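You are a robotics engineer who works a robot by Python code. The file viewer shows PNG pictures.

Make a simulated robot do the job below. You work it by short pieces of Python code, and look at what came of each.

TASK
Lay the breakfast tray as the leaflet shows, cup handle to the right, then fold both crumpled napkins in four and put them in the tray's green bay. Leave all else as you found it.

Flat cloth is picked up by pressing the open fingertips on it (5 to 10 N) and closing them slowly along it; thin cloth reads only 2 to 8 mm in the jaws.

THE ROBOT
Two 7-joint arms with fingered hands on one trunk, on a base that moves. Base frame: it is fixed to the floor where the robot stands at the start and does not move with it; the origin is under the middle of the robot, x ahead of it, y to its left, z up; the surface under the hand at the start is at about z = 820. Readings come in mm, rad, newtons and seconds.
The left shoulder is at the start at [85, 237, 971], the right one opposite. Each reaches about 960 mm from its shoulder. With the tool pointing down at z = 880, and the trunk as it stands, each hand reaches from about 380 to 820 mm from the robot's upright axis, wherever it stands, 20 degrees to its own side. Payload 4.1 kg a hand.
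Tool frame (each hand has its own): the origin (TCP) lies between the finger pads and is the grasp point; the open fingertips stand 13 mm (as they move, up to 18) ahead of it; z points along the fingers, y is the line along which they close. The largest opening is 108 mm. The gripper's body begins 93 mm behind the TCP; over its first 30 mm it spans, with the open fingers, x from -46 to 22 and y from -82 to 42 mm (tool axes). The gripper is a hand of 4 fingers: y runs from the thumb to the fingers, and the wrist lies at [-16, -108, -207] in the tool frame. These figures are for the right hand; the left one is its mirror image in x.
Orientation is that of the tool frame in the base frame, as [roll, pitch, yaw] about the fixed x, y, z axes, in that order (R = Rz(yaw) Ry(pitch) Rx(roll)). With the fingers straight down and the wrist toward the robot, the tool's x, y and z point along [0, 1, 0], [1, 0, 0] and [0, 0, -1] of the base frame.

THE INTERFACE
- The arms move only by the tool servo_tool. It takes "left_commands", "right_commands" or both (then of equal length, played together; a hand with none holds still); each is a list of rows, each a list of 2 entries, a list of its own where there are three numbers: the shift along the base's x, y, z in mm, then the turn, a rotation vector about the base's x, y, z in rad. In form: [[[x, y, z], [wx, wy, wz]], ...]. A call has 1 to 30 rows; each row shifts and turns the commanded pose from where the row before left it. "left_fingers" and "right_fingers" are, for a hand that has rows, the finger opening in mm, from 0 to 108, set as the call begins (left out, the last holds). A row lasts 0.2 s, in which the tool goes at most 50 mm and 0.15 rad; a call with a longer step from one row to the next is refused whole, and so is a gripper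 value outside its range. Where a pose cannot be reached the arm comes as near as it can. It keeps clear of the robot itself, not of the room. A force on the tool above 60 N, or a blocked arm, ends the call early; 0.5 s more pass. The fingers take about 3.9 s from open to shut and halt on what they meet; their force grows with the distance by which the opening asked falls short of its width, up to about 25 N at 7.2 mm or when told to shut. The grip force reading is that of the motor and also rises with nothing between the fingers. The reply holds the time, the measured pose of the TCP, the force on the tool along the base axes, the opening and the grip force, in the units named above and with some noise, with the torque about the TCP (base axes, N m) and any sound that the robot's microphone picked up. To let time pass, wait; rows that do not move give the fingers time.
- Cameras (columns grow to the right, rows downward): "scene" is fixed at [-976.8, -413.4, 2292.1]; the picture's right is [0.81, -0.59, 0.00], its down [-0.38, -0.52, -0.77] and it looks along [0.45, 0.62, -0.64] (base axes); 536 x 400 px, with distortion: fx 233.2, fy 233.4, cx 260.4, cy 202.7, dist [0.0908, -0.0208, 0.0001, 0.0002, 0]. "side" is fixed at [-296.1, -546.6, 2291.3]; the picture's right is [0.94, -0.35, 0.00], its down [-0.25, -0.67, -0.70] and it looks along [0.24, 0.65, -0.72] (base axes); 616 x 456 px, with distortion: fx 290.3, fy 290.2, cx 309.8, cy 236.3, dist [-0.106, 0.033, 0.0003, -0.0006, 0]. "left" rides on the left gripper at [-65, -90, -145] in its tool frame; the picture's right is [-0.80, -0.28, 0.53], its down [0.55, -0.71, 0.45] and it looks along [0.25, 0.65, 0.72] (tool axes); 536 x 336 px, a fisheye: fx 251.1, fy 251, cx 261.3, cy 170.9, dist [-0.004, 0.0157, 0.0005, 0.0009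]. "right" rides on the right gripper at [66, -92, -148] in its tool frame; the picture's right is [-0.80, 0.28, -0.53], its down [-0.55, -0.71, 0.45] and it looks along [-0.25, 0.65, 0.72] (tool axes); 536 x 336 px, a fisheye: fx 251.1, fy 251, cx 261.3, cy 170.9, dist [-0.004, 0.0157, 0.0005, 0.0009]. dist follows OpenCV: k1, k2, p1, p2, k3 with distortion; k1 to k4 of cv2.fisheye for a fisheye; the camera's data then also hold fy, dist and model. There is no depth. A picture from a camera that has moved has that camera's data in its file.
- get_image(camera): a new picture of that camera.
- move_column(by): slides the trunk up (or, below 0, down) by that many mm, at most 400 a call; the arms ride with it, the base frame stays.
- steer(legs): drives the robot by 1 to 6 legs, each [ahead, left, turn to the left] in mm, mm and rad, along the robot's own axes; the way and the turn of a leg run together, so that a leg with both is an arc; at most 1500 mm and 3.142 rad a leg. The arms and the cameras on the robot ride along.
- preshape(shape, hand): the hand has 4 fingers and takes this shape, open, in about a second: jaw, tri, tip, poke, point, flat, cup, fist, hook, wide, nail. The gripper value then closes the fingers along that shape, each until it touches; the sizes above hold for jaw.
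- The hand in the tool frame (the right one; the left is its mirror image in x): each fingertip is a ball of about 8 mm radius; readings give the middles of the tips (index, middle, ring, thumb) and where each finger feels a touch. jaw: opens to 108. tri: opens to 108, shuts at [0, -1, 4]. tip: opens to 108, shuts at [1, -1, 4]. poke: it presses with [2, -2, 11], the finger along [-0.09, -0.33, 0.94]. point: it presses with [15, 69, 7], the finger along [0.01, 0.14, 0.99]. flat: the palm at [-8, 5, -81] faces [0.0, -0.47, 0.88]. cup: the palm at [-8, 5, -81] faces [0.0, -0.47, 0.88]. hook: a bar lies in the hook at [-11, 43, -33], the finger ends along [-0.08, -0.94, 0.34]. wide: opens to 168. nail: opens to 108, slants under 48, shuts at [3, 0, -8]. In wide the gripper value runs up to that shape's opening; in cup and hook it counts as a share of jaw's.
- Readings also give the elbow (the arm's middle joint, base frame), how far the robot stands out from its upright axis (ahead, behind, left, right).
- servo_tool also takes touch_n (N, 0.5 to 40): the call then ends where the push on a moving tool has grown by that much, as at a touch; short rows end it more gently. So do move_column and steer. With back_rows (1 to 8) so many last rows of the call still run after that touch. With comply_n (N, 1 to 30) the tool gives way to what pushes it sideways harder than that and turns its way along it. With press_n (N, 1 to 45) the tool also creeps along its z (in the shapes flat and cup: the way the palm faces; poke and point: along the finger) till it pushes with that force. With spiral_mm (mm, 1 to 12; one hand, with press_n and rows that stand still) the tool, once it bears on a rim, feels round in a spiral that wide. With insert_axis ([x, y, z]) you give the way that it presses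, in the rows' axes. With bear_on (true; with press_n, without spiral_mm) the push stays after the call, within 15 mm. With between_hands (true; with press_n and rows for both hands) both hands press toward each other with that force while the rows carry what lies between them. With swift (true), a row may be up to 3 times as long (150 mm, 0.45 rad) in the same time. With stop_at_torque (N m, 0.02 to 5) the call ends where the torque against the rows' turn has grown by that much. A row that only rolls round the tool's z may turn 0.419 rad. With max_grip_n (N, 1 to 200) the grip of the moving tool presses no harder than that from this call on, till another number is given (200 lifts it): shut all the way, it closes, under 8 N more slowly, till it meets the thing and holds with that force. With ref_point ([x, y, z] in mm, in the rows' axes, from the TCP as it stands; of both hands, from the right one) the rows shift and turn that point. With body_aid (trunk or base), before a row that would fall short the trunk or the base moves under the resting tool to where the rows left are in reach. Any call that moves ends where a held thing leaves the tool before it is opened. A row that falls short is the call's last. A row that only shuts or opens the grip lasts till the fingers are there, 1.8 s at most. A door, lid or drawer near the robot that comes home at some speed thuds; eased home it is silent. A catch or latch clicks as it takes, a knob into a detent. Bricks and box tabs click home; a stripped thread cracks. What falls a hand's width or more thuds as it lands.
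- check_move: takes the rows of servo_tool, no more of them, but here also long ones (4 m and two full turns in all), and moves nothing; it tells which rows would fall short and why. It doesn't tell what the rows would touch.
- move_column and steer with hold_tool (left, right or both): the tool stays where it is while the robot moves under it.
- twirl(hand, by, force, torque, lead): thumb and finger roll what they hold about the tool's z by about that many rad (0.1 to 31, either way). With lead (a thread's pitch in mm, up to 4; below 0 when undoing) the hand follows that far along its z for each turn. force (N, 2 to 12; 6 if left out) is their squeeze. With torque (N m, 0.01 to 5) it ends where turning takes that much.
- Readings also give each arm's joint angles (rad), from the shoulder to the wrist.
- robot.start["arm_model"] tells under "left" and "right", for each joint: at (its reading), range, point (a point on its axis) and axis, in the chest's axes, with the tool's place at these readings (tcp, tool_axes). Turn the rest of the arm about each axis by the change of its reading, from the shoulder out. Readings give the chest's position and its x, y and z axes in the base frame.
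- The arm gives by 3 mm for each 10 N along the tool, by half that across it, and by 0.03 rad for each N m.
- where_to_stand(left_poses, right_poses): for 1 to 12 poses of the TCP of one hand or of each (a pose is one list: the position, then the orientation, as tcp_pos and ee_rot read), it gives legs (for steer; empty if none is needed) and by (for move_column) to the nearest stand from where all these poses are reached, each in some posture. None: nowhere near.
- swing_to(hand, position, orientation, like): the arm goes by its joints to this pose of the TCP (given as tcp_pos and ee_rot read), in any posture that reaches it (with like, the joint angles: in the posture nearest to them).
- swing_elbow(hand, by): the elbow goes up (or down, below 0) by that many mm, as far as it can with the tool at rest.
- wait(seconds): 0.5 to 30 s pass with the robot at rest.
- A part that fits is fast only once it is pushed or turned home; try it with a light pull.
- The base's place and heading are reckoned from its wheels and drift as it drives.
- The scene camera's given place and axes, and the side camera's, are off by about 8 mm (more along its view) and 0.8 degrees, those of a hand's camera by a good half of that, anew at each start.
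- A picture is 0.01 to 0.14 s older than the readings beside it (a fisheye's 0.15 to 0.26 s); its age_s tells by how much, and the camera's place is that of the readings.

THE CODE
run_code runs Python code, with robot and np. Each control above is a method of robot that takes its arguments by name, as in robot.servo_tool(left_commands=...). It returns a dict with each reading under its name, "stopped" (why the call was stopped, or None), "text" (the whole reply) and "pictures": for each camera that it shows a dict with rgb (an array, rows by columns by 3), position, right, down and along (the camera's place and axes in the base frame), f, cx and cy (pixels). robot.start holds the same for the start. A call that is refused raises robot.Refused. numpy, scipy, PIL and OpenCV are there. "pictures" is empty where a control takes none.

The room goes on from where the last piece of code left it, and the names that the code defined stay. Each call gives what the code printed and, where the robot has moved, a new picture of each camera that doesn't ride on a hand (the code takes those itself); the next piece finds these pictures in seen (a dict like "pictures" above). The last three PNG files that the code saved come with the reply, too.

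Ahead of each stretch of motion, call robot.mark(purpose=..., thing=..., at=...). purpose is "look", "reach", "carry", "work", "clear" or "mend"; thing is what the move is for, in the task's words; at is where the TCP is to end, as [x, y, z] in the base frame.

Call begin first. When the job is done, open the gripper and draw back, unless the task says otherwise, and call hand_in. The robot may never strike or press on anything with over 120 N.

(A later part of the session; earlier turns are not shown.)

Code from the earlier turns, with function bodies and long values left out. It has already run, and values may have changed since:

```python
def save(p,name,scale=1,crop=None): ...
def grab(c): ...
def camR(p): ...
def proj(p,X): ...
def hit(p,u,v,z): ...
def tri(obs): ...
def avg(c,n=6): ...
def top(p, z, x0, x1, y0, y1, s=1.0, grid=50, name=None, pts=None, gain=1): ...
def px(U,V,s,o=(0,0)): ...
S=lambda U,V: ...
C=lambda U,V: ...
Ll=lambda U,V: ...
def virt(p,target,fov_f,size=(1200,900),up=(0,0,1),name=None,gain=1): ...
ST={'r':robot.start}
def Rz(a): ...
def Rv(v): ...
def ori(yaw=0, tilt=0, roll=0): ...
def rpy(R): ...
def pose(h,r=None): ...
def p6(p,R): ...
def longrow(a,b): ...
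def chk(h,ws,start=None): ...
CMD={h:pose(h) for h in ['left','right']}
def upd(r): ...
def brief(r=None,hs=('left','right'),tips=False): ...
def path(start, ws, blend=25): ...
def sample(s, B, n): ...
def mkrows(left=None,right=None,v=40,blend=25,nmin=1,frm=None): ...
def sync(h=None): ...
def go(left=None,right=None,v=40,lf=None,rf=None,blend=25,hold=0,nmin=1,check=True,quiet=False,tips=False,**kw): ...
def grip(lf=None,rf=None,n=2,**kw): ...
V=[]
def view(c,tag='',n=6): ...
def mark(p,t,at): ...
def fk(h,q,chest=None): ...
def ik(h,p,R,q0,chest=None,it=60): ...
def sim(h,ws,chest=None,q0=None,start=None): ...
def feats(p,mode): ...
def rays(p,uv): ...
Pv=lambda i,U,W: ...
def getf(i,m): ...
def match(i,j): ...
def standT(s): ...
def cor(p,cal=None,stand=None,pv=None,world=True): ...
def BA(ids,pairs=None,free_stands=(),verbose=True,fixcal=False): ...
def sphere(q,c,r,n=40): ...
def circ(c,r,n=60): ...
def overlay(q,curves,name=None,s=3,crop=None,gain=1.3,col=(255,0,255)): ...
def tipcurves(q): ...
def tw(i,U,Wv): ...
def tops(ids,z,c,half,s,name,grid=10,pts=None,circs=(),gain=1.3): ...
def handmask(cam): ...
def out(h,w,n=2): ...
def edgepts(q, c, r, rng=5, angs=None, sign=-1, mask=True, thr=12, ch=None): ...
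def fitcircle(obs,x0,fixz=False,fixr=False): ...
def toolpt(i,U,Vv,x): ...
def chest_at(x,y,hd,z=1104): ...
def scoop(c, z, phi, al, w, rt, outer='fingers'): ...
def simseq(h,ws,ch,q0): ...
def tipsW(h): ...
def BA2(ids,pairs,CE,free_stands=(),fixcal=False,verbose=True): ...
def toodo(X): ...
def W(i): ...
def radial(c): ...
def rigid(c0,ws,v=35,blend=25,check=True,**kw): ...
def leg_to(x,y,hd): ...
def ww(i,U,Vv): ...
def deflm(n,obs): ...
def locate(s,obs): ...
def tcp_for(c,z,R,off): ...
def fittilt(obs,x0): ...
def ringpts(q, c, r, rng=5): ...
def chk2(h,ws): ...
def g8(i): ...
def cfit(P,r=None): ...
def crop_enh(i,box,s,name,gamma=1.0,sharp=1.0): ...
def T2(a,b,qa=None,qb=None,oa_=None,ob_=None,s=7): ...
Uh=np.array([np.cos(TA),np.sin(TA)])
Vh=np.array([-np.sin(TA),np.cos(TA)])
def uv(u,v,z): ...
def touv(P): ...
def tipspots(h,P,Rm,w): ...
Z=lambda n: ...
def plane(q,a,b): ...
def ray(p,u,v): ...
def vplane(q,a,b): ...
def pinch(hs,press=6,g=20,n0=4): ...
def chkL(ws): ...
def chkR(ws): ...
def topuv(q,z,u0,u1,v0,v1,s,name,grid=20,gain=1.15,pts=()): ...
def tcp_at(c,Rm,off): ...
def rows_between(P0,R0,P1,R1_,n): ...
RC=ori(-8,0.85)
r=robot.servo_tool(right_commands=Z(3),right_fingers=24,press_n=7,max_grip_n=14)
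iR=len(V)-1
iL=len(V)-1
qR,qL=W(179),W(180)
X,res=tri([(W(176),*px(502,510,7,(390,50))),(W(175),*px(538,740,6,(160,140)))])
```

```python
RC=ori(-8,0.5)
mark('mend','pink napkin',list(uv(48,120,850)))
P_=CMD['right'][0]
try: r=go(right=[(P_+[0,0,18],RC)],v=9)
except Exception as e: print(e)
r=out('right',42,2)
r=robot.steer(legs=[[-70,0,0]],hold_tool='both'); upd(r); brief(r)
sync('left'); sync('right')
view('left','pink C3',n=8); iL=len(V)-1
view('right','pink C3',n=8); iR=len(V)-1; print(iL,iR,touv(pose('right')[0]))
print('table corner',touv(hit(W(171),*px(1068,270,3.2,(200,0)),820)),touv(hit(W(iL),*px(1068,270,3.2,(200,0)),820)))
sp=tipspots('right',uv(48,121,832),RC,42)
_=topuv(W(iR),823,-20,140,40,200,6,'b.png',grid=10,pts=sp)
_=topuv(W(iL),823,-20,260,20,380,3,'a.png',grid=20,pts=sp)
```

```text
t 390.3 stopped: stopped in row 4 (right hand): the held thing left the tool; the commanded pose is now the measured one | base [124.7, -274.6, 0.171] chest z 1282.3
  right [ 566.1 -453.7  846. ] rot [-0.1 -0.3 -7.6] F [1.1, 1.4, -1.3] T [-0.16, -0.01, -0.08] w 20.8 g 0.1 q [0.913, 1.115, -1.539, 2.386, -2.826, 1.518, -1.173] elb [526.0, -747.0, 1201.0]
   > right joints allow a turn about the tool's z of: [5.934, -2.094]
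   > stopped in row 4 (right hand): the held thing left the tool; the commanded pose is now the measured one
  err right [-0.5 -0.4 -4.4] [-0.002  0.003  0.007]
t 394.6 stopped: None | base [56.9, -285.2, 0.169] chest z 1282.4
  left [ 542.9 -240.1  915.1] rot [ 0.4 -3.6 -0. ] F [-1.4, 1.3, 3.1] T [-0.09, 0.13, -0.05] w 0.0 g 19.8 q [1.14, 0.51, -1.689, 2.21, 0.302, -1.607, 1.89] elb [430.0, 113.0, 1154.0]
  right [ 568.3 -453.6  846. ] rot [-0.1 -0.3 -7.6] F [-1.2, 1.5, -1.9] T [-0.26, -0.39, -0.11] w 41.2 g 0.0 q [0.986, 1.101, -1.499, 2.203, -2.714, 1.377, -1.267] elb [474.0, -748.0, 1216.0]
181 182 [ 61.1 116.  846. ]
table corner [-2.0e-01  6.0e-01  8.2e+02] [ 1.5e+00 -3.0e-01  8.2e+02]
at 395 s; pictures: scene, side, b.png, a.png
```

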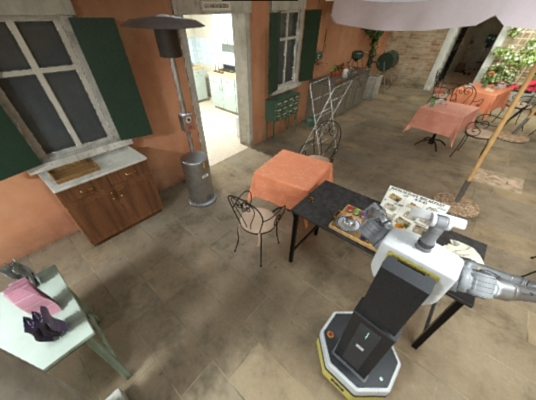

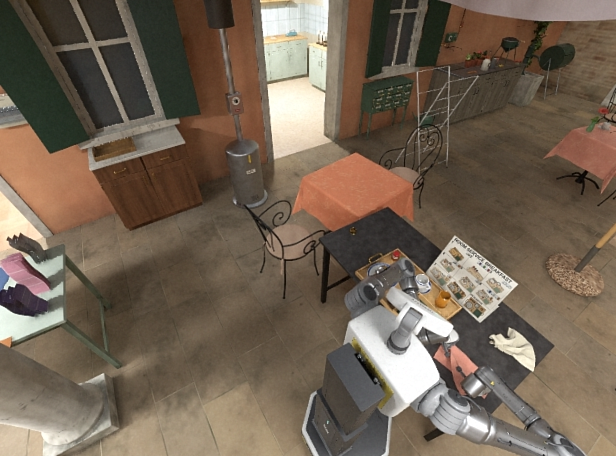

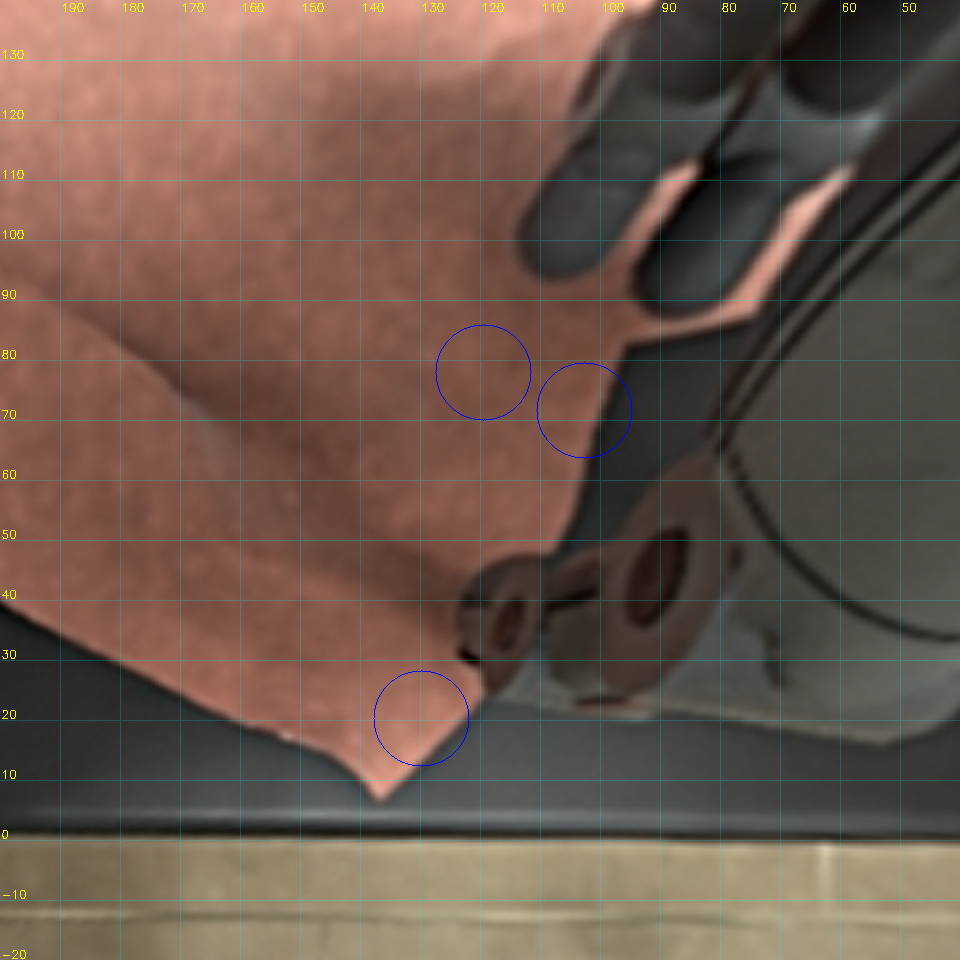

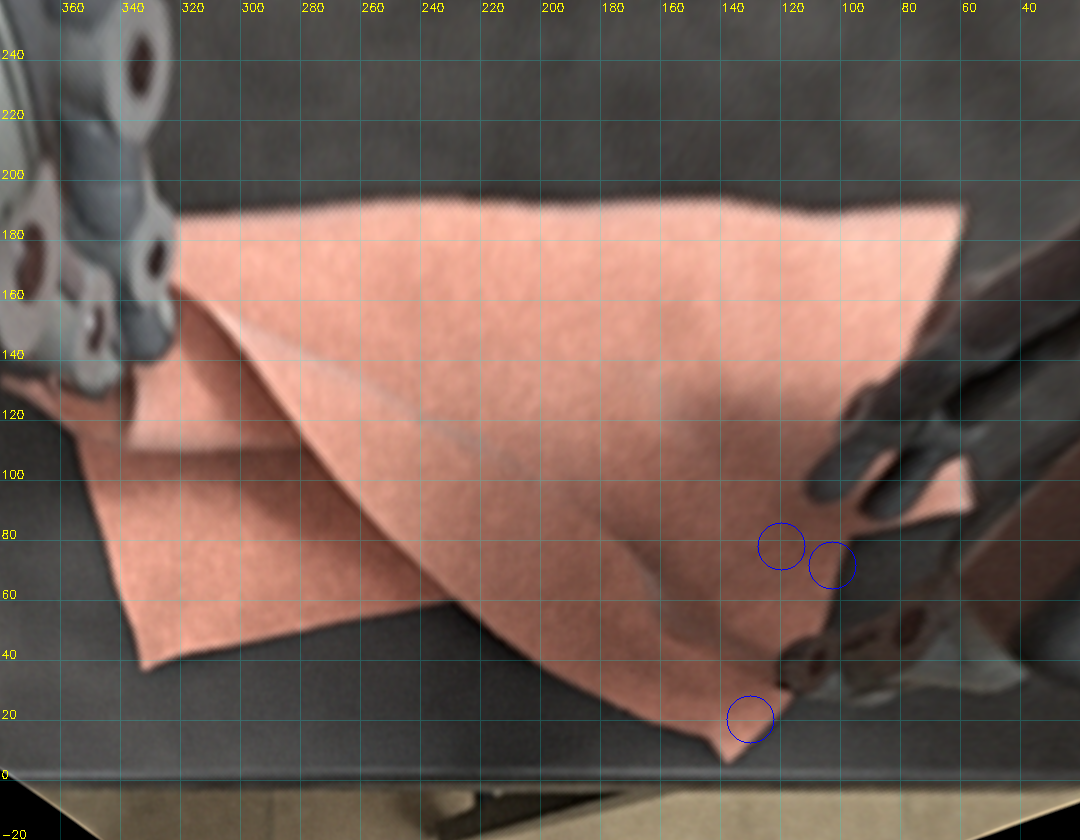

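```python
def sweep_pinch(h,w0,w1,press=7,g=14,frac=0.5,side=-1,lead=1.15):
    # close from w0 to w1 while the TCP moves so that the thumb (side=-1) stays where it is
    P,Rm=pose(h); d=Rm[:,1].copy(); d[2]=0; d/=np.linalg.norm(d)
    tot=frac*(w0-w1); step=frac*27.7*0.2*lead; n=max(1,int(round(tot/step)))
    rows=[[list(map(float,side*d*tot/n)),[0,0,0]] for _ in range(n)]+Z(2)
    r=robot.servo_tool(**{h+'_commands':rows,h+'_fingers':w1},press_n=press,max_grip_n=g); upd(r); brief(r,[h],True); sync(h); return r
RC=ori(-7,0.5)
r=go(right=[(uv(44,125,846),RC)],v=6,rf=38,nmin=3)
r=go(right=[(uv(43,125.5,837),RC)],v=8)
r=robot.servo_tool(right_commands=Z(6),press_n=7); upd(r); brief(r,['right'],True); print([touv(t) for t in tipsW('right')])
r=sweep_pinch('right',38+6,14); print([touv(t) for t in tipsW('right')])
view('right','pink C half',n=6); iR=len(V)-1; print(iR)
crop_enh(iR,(160,140,320,300),6,'b.png',1,0.8)
```

```text
t 396.3 stopped: None | base [56.9, -285.2, 0.169] chest z 1282.4
  right [ 549.3 -448.8  846.5] rot [-0.  -0.2 -7.1] F [-2.1, 0.7, -0.2] T [-0.06, -0.45, 0.01] w 37.9 g 0.1 q [0.97, 1.089, -1.504, 2.251, -2.738, 1.424, -1.243] elb [474.0, -746.0, 1210.0]
   > right joints allow a turn about the tool's z of: [5.934, -2.269]
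  err right [-0.3 -0.3  0.5] [ 0.001  0.005 -0.002]
t 397.6 stopped: None | base [56.9, -285.2, 0.169] chest z 1282.4
  right [ 548.8 -447.9  837.1] rot [-0.  -0.2 -7.1] F [-2.0, 1.6, 0.3] T [-0.25, -0.33, 0.04] w 37.9 g 0.1 q [0.956, 1.075, -1.511, 2.236, -2.759, 1.419, -1.239] elb [474.0, -744.0, 1203.0]
   > right joints allow a turn about the tool's z of: [5.934, -2.269]
  err right [0.3 0.3 0.1] [ 0.001  0.005 -0.002]
t 399.3 stopped: None | base [56.9, -285.3, 0.169] chest z 1282.5
  right [ 549.  -448.   833.1] rot [-0.  -0.2 -7.1] F [-3.4, 0.8, 7.0] T [-0.23, -0.44, -0.1] w 39.4 g 0.0 q [0.951, 1.072, -1.513, 2.225, -2.766, 1.41, -1.239] elb [473.0, -743.0, 1200.0]
    tips [[9.0, 25.5, 4.9], [-8.8, 27.0, 3.7], [-27.0, -7.0, -60.5], [-2.9, -26.6, 3.2]]
   > left_mean force: [-1.27, 1.27, 3.24]
   > right_mean force: [-3.02, 1.36, 4.78]
   > right joints allow a turn about the tool's z of: [5.934, -2.269]
[array([ 70.5, 125.6, 828.3]), array([ 66. , 108.3, 829.5]), array([ 27.7, 102.5, 893.6]), array([ 17.5, 131.7, 829.8])]
t 401.2 stopped: None | base [56.9, -285.3, 0.169] chest z 1282.6
  right [ 534.1 -445.7  831.7] rot [ 0.1 -0.5 -7.2] F [-1.4, 1.5, 8.2] T [-0.11, -0.56, -0.25] w 10.3 g 1.6 q [0.932, 1.059, -1.518, 2.262, -2.798, 1.454, -1.213] elb [472.0, -742.0, 1193.0]
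    tips [[8.5, 8.0, 2.8], [-8.7, 10.1, 2.8], [-27.0, -5.9, -69.6], [0.9, -7.2, 0.9]]
   > left_mean force: [-1.26, 1.24, 3.23]
   > right_mean force: [-1.63, 1.83, 4.85]
   > right joints allow a turn about the tool's z of: [5.76, -2.269]
[array([ 39.8, 136.4, 829. ]), array([ 36. , 119.5, 829. ]), array([ 14.2, 107.7, 901.2]), array([ 23. , 134.3, 830.7])]
183
at 401 s; pictures: scene, side, b.png
```

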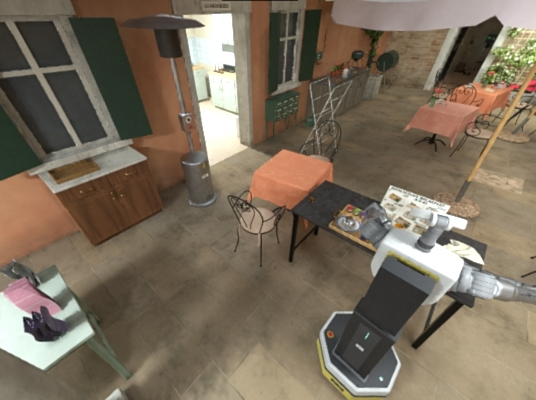

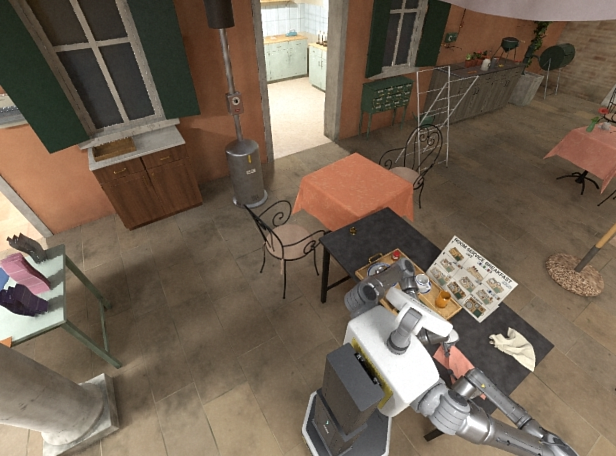

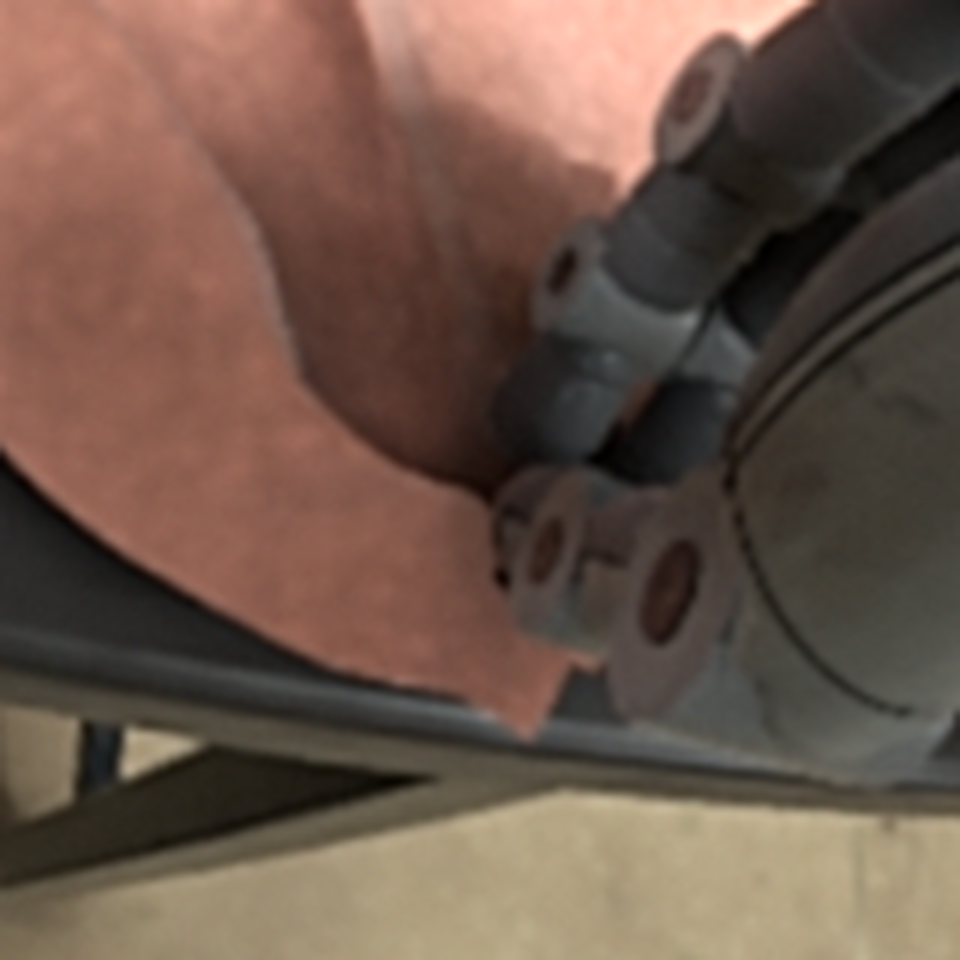

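```python
r=robot.servo_tool(right_commands=Z(3),right_fingers=0,press_n=6,max_grip_n=12); upd(r); brief(r,['right'],True); sync('right')
view('left','pink C pinched',n=8); iL=len(V)-1
crop_enh(iL,(410,60,520,170),8,'a.png',1,0.8)
PR,RR=CMD['right']
try:
    r=go(right=[(PR+[4,0,30],RR)],v=8,tips=True)
except Exception as e: print(e)
view('right','pink C lift',n=6); iR=len(V)-1; print(iR)
crop_enh(iR,(130,130,310,310),6,'b.png',1,0.8)
```

```text
t 402.6 stopped: None | base [56.9, -285.2, 0.169] chest z 1282.5
  right [ 533.9 -446.3  832.4] rot [ 0.1 -0.4 -7.2] F [-2.8, 1.3, 6.8] T [-0.15, -0.43, -0.19] w 1.3 g 12.6 q [0.932, 1.063, -1.518, 2.262, -2.794, 1.452, -1.215] elb [471.0, -743.0, 1194.0]
    tips [[9.2, 5.7, 3.5], [-9.7, 3.0, 2.2], [-26.9, -3.8, -70.3], [2.0, -3.3, 1.0]]
   > left_mean force: [-1.3, 1.24, 3.2]
   > right_mean force: [-2.78, 2.04, 6.03]
   > right joints allow a turn about the tool's z of: [5.76, -2.269]
t 403.7 stopped: stopped in row 4 (right hand): the held thing left the tool; the commanded pose is now the measured one | base [56.9, -285.2, 0.169] chest z 1282.4
  right [ 536.2 -446.2  847.5] rot [ 0.2 -0.4 -7.2] F [-0.2, 1.1, -1.9] T [-0.15, -0.13, -0.17] w 0.0 g 12.0 q [0.956, 1.08, -1.504, 2.288, -2.759, 1.461, -1.223] elb [473.0, -745.0, 1204.0]
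    tips [[10.1, 6.6, 4.1], [-10.0, 1.6, 1.7], [-26.9, -3.8, -70.3], [2.5, -2.5, 1.9]]
   > right joints allow a turn about the tool's z of: [5.76, -2.269]
   > stopped in row 4 (right hand): the held thing left the tool; the commanded pose is now the measured one
  err right [ -1.7   0.1 -14.9] [ 0.001 -0.    -0.   ]
185
at 404 s; pictures: scene, side, a.png, b.png
```

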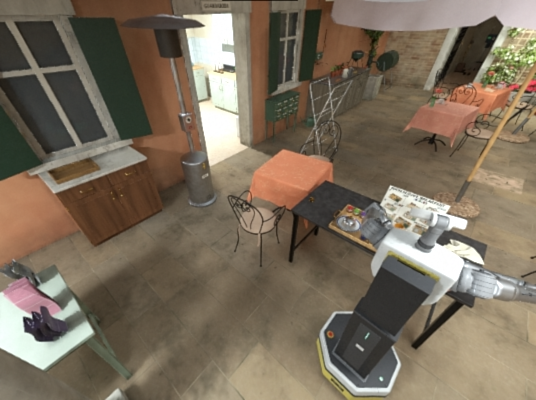

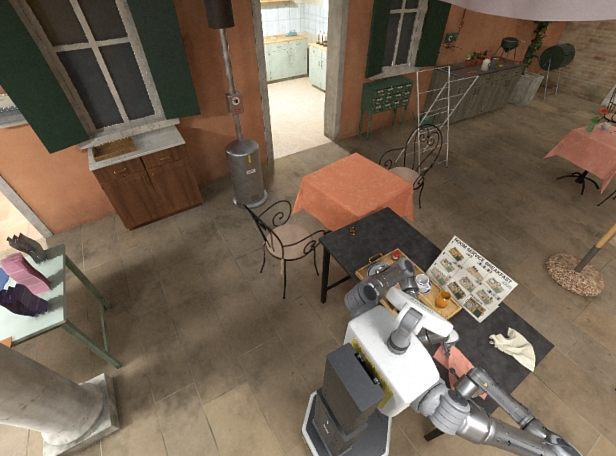

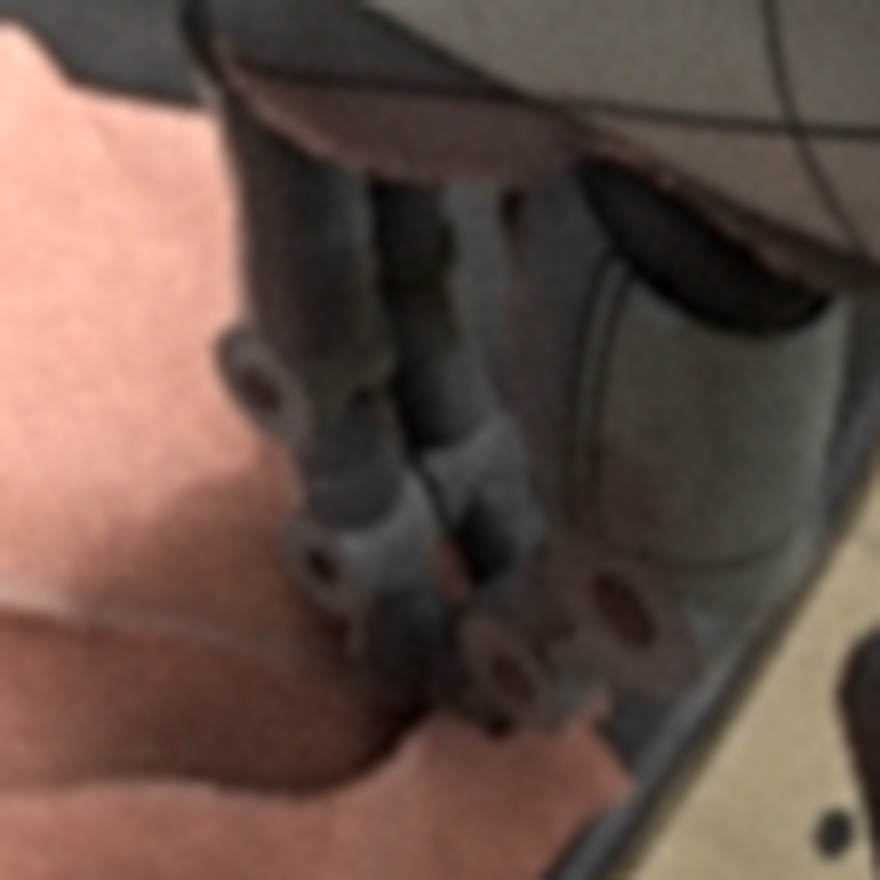

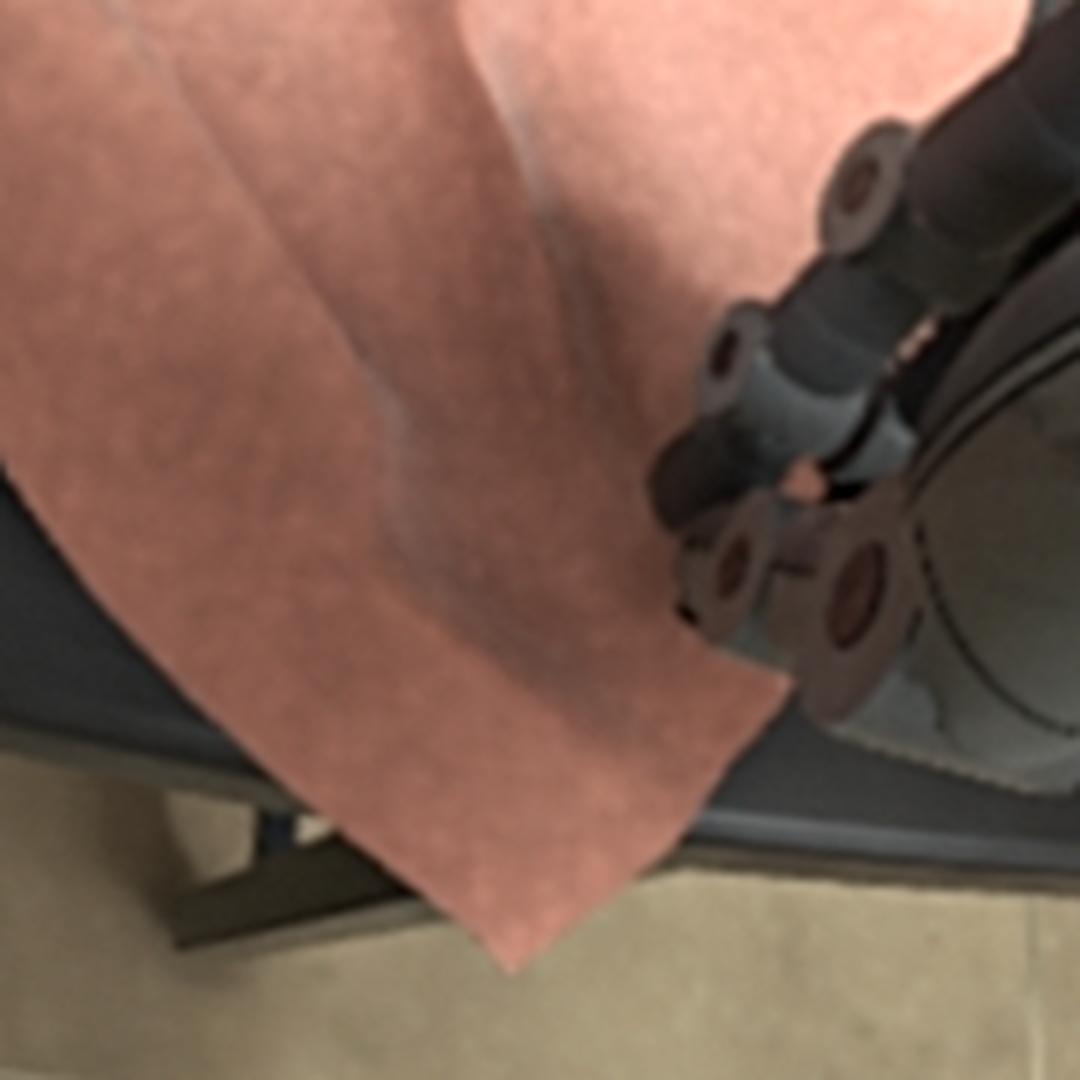

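```python
view('left','pink overhang',n=8); iL=len(V)-1; view('right','pink overhang',n=8); iR=len(V)-1; view('side','pink overhang',n=10); iS=len(V)-1; print(iL,iR,iS)
_=topuv(W(iR),820,-50,110,60,240,5,'b.png',grid=10)
_=topuv(W(iL),820,-50,250,20,380,3,'a.png',grid=20)
sync('right')
for tl in (45,55,65):
    Rr=ori(12,tl)
    print(tl,chkR([(uv(-10,140,865),ori(5,tl*0.4)),(uv(-60,150,840),Rr),(uv(-55,150,822),Rr),(uv(-14,150,821),Rr),(uv(0,140,870),Rr),(uv(120,90,1000),ori(15,10))]))
sim('right',[(uv(-10,140,865),ori(5,22)),(uv(-60,150,840),ori(12,55)),(uv(-14,150,821),ori(12,55))])
```

```text
186 187 188
45 right hand would fall short: row 1, 2, 3, 4, 5, 6 (row 1: joint 3, 5 at its end (1 is at the shoulder); short by 14.0 mm and 0.122 rad; another posture of the arm reaches
55 right hand would fall short: row 1, 2, 3, 4, 5, 6 (row 1: joint 3, 5 at its end (1 is at the shoulder); short by 15.0 mm and 0.14 rad; another posture of the arm reaches 
65 right hand would fall short: row 1, 2, 3, 4, 5, 6 (row 1: joint 3, 5 at its end (1 is at the shoulder); short by 17.0 mm and 0.192 rad; another posture of the arm reaches
right [ 494. -445.  865.] err 17.4 q [ 1.51  0.23 -2.55  2.4  -2.84  1.95 -0.05] elbow [ 559. -411. 1243.] wrist [ 311. -457. 1021.]
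right [ 443. -446.  840.] err 175.1 q [ 1.17 -0.38 -2.55  2.02 -2.16  1.99  0.68] elbow [ 404. -261. 1090.] wrist [ 123. -357.  941.]
right [ 488. -437.  821.] err 202.7 q [ 1.23 -0.38 -2.55  2.   -2.34  1.99  0.54] elbow [ 411. -255. 1106.] wrist [ 148. -353.  926.]
at 404 s; pictures: scene, side, b.png, a.png
```

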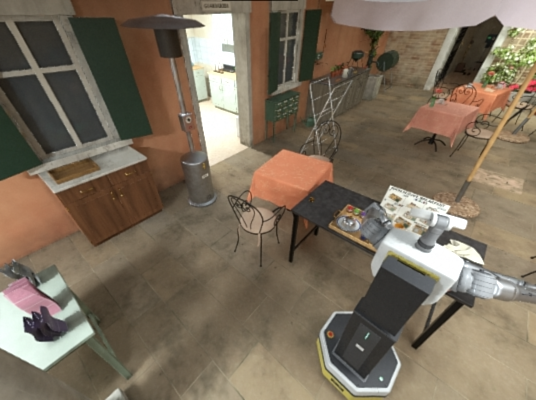

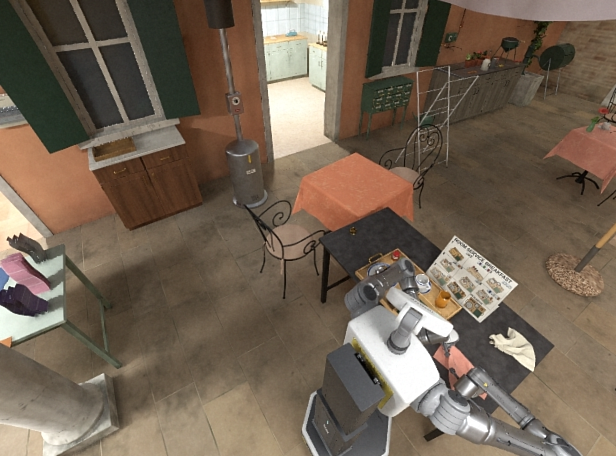

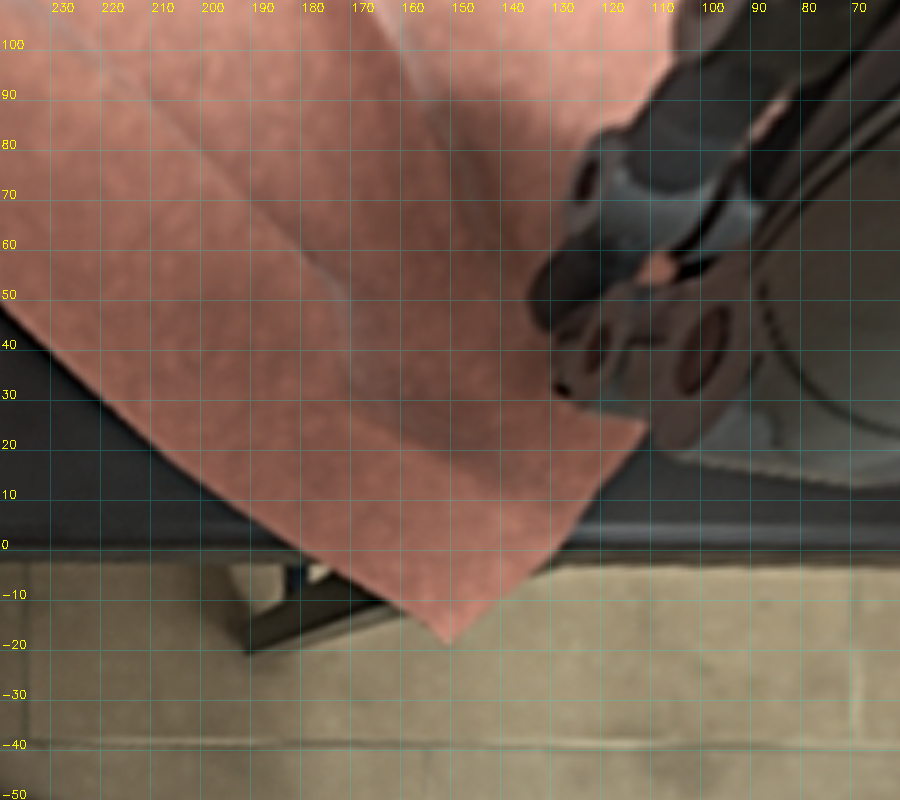

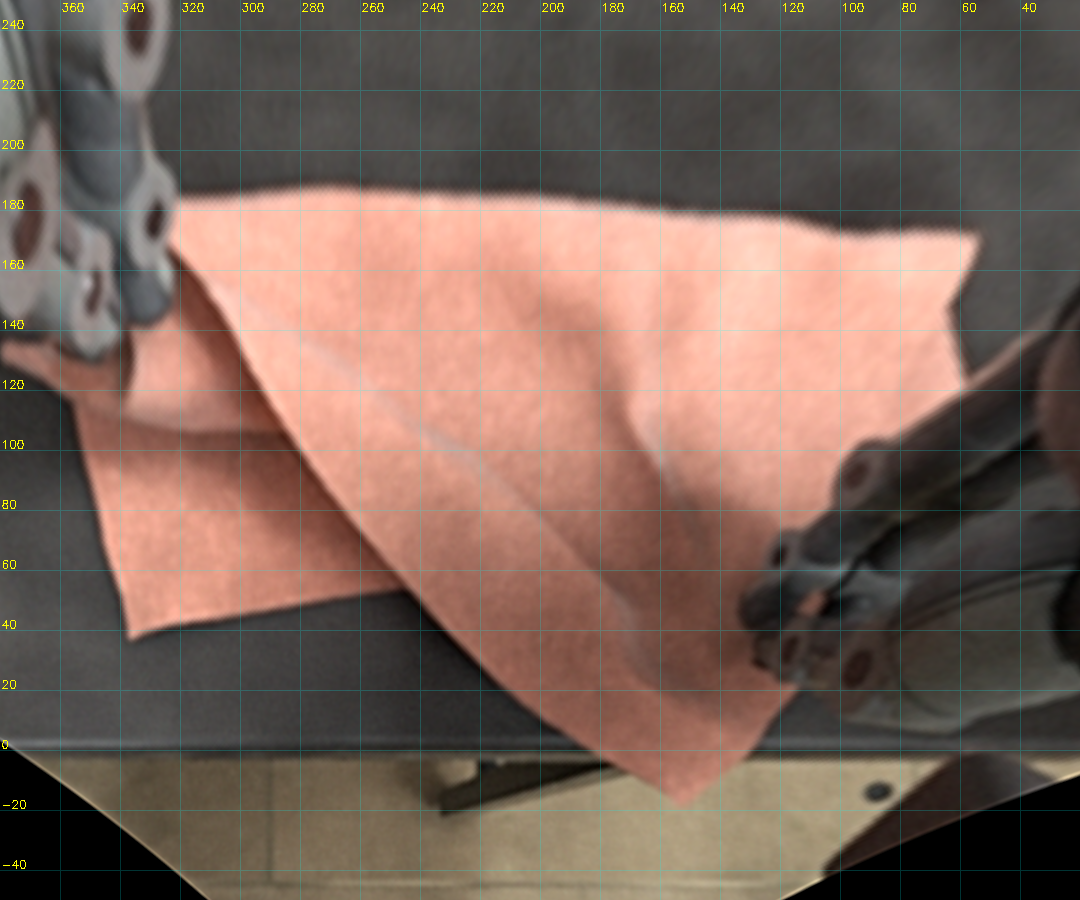

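```python
for bk,dz in ((0,0),(0,80),(60,60),(60,130),(120,130)):
    D3=np.array([*(bk*Uh),dz]); o_=[]
    for yw in (12,35):
        for tl in (28,40):
            Rr=ori(yw,tl)
            t=chk2('right',[(uv(31,130,850)+D3,ori(0,0)),(uv(-20,148,850)+D3,ori(yw,tl*0.6)),(uv(-40,148,818)+D3,Rr),(uv(-8,150,826)+D3,Rr),(uv(20,140,880)+D3,Rr),(uv(120,90,1000)+D3,ori(15,10))])
            o_.append((yw,tl,'ok' if 'every' in t else t[28:75]))
    print(bk,dz,o_)
    print('   L',chkL([(uv(80,330,915)+D3,ori(0,0)),(uv(100,340,1130)+D3,ori(0,0)),(uv(330,340,910)+D3,ori(0,0)),(uv(110,335,836)+D3,ori(0,0))])[:90])
```

```text
0 0 [(12, 28, ' row 2, 3, 4, 5, 6 (row 2: joint 5 at its end ('), (12, 40, ' row 2, 3, 4, 5, 6 (row 2: joint 5 at its end ('), (35, 28, 'ok'), (35, 40, ' row 2 (row 2: joint 5 at its end (1 is at the ')]
   L every row is in reach
0 80 [(12, 28, ' row 2, 3, 4, 5, 6 (row 2: joint 4 at its end ('), (12, 40, ' row 2, 3, 4, 5, 6 (row 2: joint 4 at its end ('), (35, 28, 'ok'), (35, 40, 'ok')]
   L every row is in reach
60 60 [(12, 28, ' row 2, 3, 4, 5, 6 (row 2: joint 5 at its end ('), (12, 40, ' row 2, 3, 4, 5, 6 (row 2: joint 5 at its end ('), (35, 28, 'ok'), (35, 40, 'ok')]
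   L every row is in reach
60 130 [(12, 28, ' row 2, 3, 4, 5 (row 2: joint 4 at its end (1 i'), (12, 40, ' row 2, 3, 4, 5, 6 (row 2: joint 4 at its end ('), (35, 28, 'ok'), (35, 40, 'ok')]
   L every row is in reach
120 130 [(12, 28, ' row 3, 4, 5 (row 3: joint 5 at its end (1 is a'), (12, 40, ' row 2, 3, 4, 5, 6 (row 2: joint 5 at its end ('), (35, 28, 'ok'), (35, 40, 'ok')]
   L every row is in reach
at 404 s; pictures: scene, side
```

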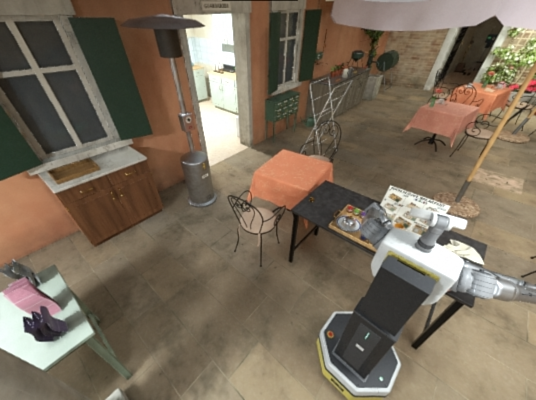

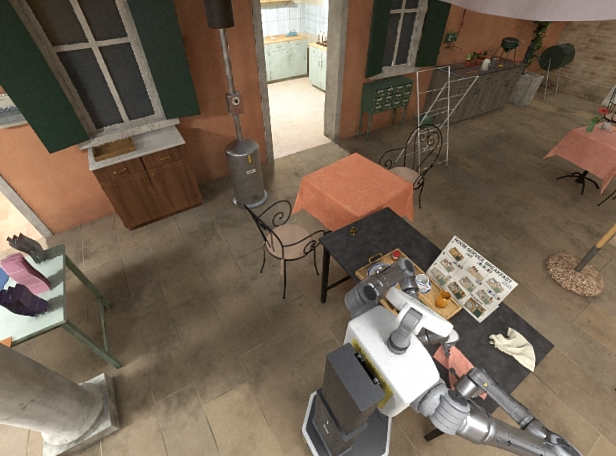

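```python
import inspect
view('left','l',1); view('right','r',1); view('side','s',1)
n=len(V); print(n)
save(V[n-3],'a.png',2); save(V[n-2],'b.png',2); save(V[n-1],'c.png',2)
print(pose('left'),pose('right'))
```

```text
192
(array([ 542.8, -240.1,  915.4]), array([[-2.03668214e-04,  9.98041788e-01,  6.25503661e-02],
       [ 9.99975479e-01, -2.34584592e-04,  6.99897496e-03],
       [ 6.99994283e-03,  6.25502577e-02, -9.98017267e-01]])) (array([ 536.2, -446.2,  847.5]), array([[ 0.12546424,  0.99207403,  0.0069169 ],
       [ 0.99209361, -0.1254817 ,  0.00214909],
       [ 0.003     ,  0.00659258, -0.99997377]]))
at 404 s; pictures: a.png, b.png, c.png
```

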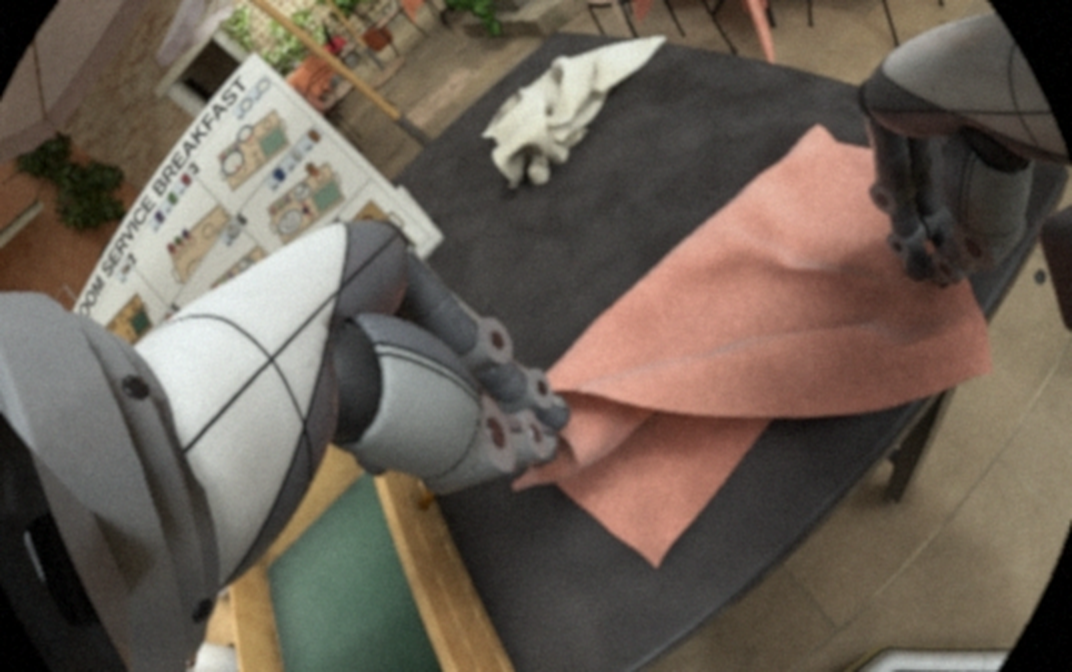

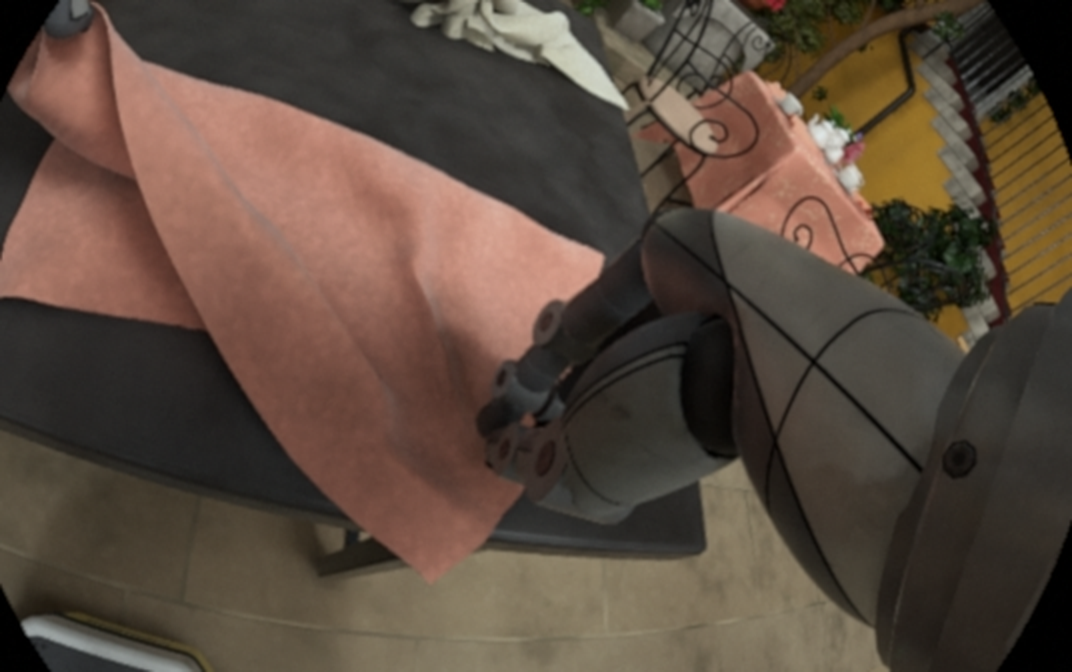

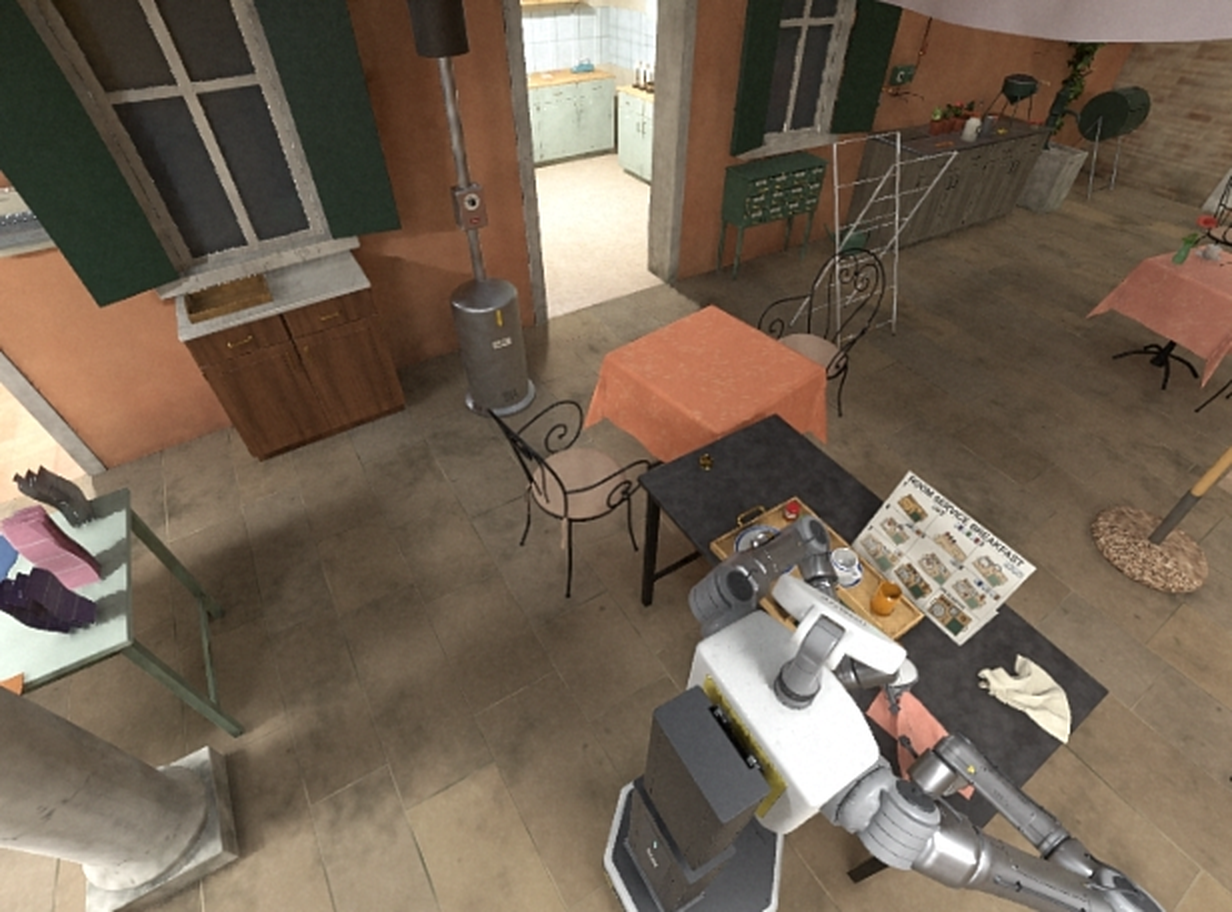

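```python
sync('right')
Rg=ori(35,28)
fm=uv(17,162.4,829.5)
Pg=fm-Rg@np.array([0,30.5,4])
print(touv(Pg),Pg)
P1=Pg+np.array([0,0,36])-4*Uh
P2=Pg+np.array([0,0,6])
print(chk2('right',[(P1,Rg),(P2,Rg),(Pg+np.array([0,0,14]),Rg)]))
mark('reach','pink napkin',Pg)
r=go(right=[(P1,Rg),(P2,Rg)],v=20,rf=46,nmin=10,tips=True,blend=10)
for t in tipsW('right'): print(np.round(touv(t),1),round(t[2],1))
view('left','l',2); view('right','r',2)
n=len(V); print(n)
save(V[n-2],'a.png',2); save(V[n-1],'b.png',2)
```

```text
[ -9.6 151.3 818.7] [ 491.6324533  -434.26138972  818.71290771]
Traceback (most recent call last):
  File "code162", line 6, in <module>
    P1=Pg+np.array([0,0,36])-4*Uh
       ~~~~~~~~~~~~~~~~~~~~~^~~~~
ValueError: operands could not be broadcast together with shapes (3,) (2,)
at 404 s; pictures: none, as the robot has not moved
```

```python
U3=np.array([Uh[0],Uh[1],0.]); V3=np.array([Vh[0],Vh[1],0.]); Z3=np.array([0,0,1.])
P1=Pg+36*Z3-4*U3
P2=Pg+6*Z3
print(chk2('right',[(P1,Rg),(P2,Rg),(Pg+14*Z3,Rg)]))
mark('reach','pink napkin',Pg)
r=go(right=[(P1,Rg),(P2,Rg)],v=20,rf=46,nmin=10,tips=True,blend=10)
for t in tipsW('right'): print(np.round(touv(t),1),round(t[2],1))
view('left','l',2); view('right','r',2)
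n=len(V); print(n)
save(V[n-2],'a.png',2); save(V[n-1],'b.png',2)
```

```text
right hand would fall short: row 1, 2, 3 (row 1: joint 5 at its end (1 is at the shoulder); short by 44.0 mm and 0.75 rad; another posture of the arm reaches the last pose; with body_aid the robot looks for a place from which the rows are in reach)
NOT MOVED: right hand would fall short: row 4, 5, 6, 7, 16 (row 4: joint 5 at its end (1 is at the shoulder); short by 3.0 mm and 0.052 rad; another posture of the arm reaches the last pose; with body_aid the robot looks for a place from which the rows are in reach)
right fingertips at the last pose, as now bent (base frame): [[493.0, -423.0, 824.0], [501.0, -441.0, 824.0], [478.0, -478.0, 885.0], [490.0, -434.0, 822.0]]
Traceback (most recent call last):
  File "code163", line 6, in <module>
    r=go(right=[(P1,Rg),(P2,Rg)],v=20,rf=46,nmin=10,tips=True,blend=10)
  File "code7", line 60, in go
    if 'short' in t: print('NOT MOVED:',t); raise RuntimeError('short')
                                            ^^^^^^^^^^^^^^^^^^^^^^^^^^^
RuntimeError: short
at 404 s; pictures: scene, side
```

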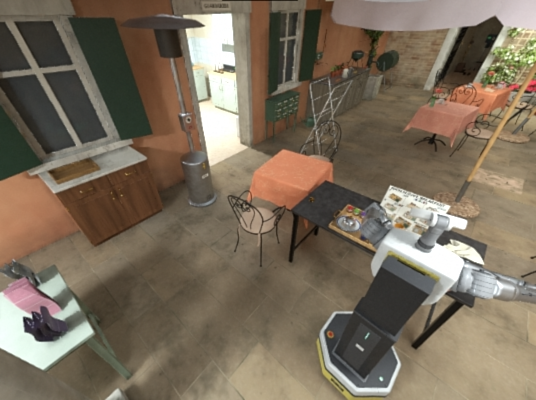

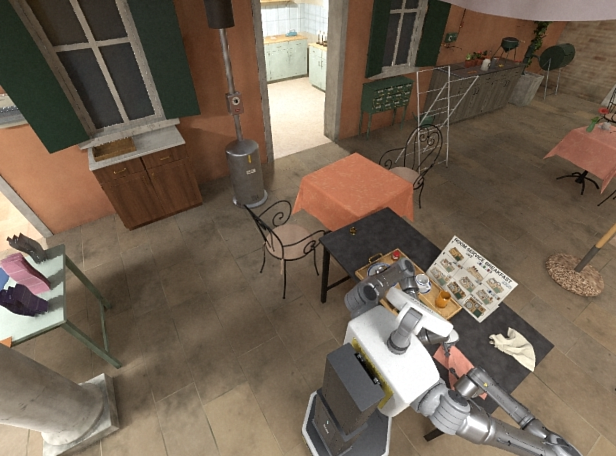

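```python
am=robot.start['arm_model']
import json
print(json.dumps(am['right'],default=lambda o:np.asarray(o).tolist()))
print(json.dumps(am['left'],default=lambda o:np.asarray(o).tolist()))
r=ST['r']; print({k:r[k] for k in r if k.startswith('chest') or 'joint' in k or 'elbow' in k or 'stands' in k or 'trunk' in k})
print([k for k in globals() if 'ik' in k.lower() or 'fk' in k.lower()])
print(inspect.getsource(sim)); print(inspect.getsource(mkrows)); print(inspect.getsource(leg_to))
```

```text
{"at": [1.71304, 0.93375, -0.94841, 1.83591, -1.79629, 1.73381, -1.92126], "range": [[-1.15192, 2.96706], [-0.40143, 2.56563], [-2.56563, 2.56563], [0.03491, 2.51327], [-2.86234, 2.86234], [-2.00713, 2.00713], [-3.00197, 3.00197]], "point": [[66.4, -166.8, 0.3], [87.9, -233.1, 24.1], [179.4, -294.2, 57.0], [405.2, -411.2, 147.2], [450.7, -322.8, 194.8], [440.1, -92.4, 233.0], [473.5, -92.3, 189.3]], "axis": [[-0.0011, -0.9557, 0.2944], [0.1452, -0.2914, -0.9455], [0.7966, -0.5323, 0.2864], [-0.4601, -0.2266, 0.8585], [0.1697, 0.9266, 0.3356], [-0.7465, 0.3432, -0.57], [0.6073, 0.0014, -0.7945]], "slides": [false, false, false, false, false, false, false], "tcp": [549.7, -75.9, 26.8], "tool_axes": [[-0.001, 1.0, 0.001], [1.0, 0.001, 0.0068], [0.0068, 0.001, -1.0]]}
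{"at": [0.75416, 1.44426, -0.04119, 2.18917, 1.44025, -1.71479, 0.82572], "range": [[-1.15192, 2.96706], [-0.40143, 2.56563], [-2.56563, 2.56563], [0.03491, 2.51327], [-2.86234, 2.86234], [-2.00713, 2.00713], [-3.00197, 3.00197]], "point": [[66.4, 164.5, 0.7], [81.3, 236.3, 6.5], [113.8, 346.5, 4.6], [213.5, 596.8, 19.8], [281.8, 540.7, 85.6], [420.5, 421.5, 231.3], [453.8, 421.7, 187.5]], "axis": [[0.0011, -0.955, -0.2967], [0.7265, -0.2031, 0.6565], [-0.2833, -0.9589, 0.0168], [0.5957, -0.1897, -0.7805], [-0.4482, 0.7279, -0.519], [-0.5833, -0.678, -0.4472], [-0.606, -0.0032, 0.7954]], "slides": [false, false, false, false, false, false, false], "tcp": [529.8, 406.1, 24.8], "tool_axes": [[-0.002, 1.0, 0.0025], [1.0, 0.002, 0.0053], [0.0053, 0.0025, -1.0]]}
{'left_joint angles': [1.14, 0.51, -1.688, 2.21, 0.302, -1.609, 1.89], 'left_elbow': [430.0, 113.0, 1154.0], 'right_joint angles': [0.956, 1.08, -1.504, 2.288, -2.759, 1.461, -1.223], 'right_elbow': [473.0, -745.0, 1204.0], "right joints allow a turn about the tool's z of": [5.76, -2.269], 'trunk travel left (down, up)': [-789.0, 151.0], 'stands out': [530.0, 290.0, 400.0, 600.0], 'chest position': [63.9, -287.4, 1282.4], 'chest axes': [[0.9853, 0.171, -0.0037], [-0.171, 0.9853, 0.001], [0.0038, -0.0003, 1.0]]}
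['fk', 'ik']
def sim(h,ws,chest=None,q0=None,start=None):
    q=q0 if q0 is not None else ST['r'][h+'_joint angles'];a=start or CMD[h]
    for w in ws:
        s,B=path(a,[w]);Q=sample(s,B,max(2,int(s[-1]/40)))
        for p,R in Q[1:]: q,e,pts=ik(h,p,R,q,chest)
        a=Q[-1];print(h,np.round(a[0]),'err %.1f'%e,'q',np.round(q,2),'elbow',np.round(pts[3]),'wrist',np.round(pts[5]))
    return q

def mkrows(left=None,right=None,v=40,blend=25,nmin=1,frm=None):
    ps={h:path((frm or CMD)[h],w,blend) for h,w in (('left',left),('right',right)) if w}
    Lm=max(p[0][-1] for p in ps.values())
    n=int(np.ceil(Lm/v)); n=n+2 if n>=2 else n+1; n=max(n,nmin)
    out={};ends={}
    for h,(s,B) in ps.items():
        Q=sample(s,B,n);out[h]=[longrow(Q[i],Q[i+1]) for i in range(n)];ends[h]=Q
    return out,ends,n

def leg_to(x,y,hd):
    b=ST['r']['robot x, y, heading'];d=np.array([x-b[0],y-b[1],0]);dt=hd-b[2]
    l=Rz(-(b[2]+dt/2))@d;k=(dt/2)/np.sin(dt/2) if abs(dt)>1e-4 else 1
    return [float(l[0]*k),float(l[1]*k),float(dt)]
at 404 s; pictures: none, as the robot has not moved
```

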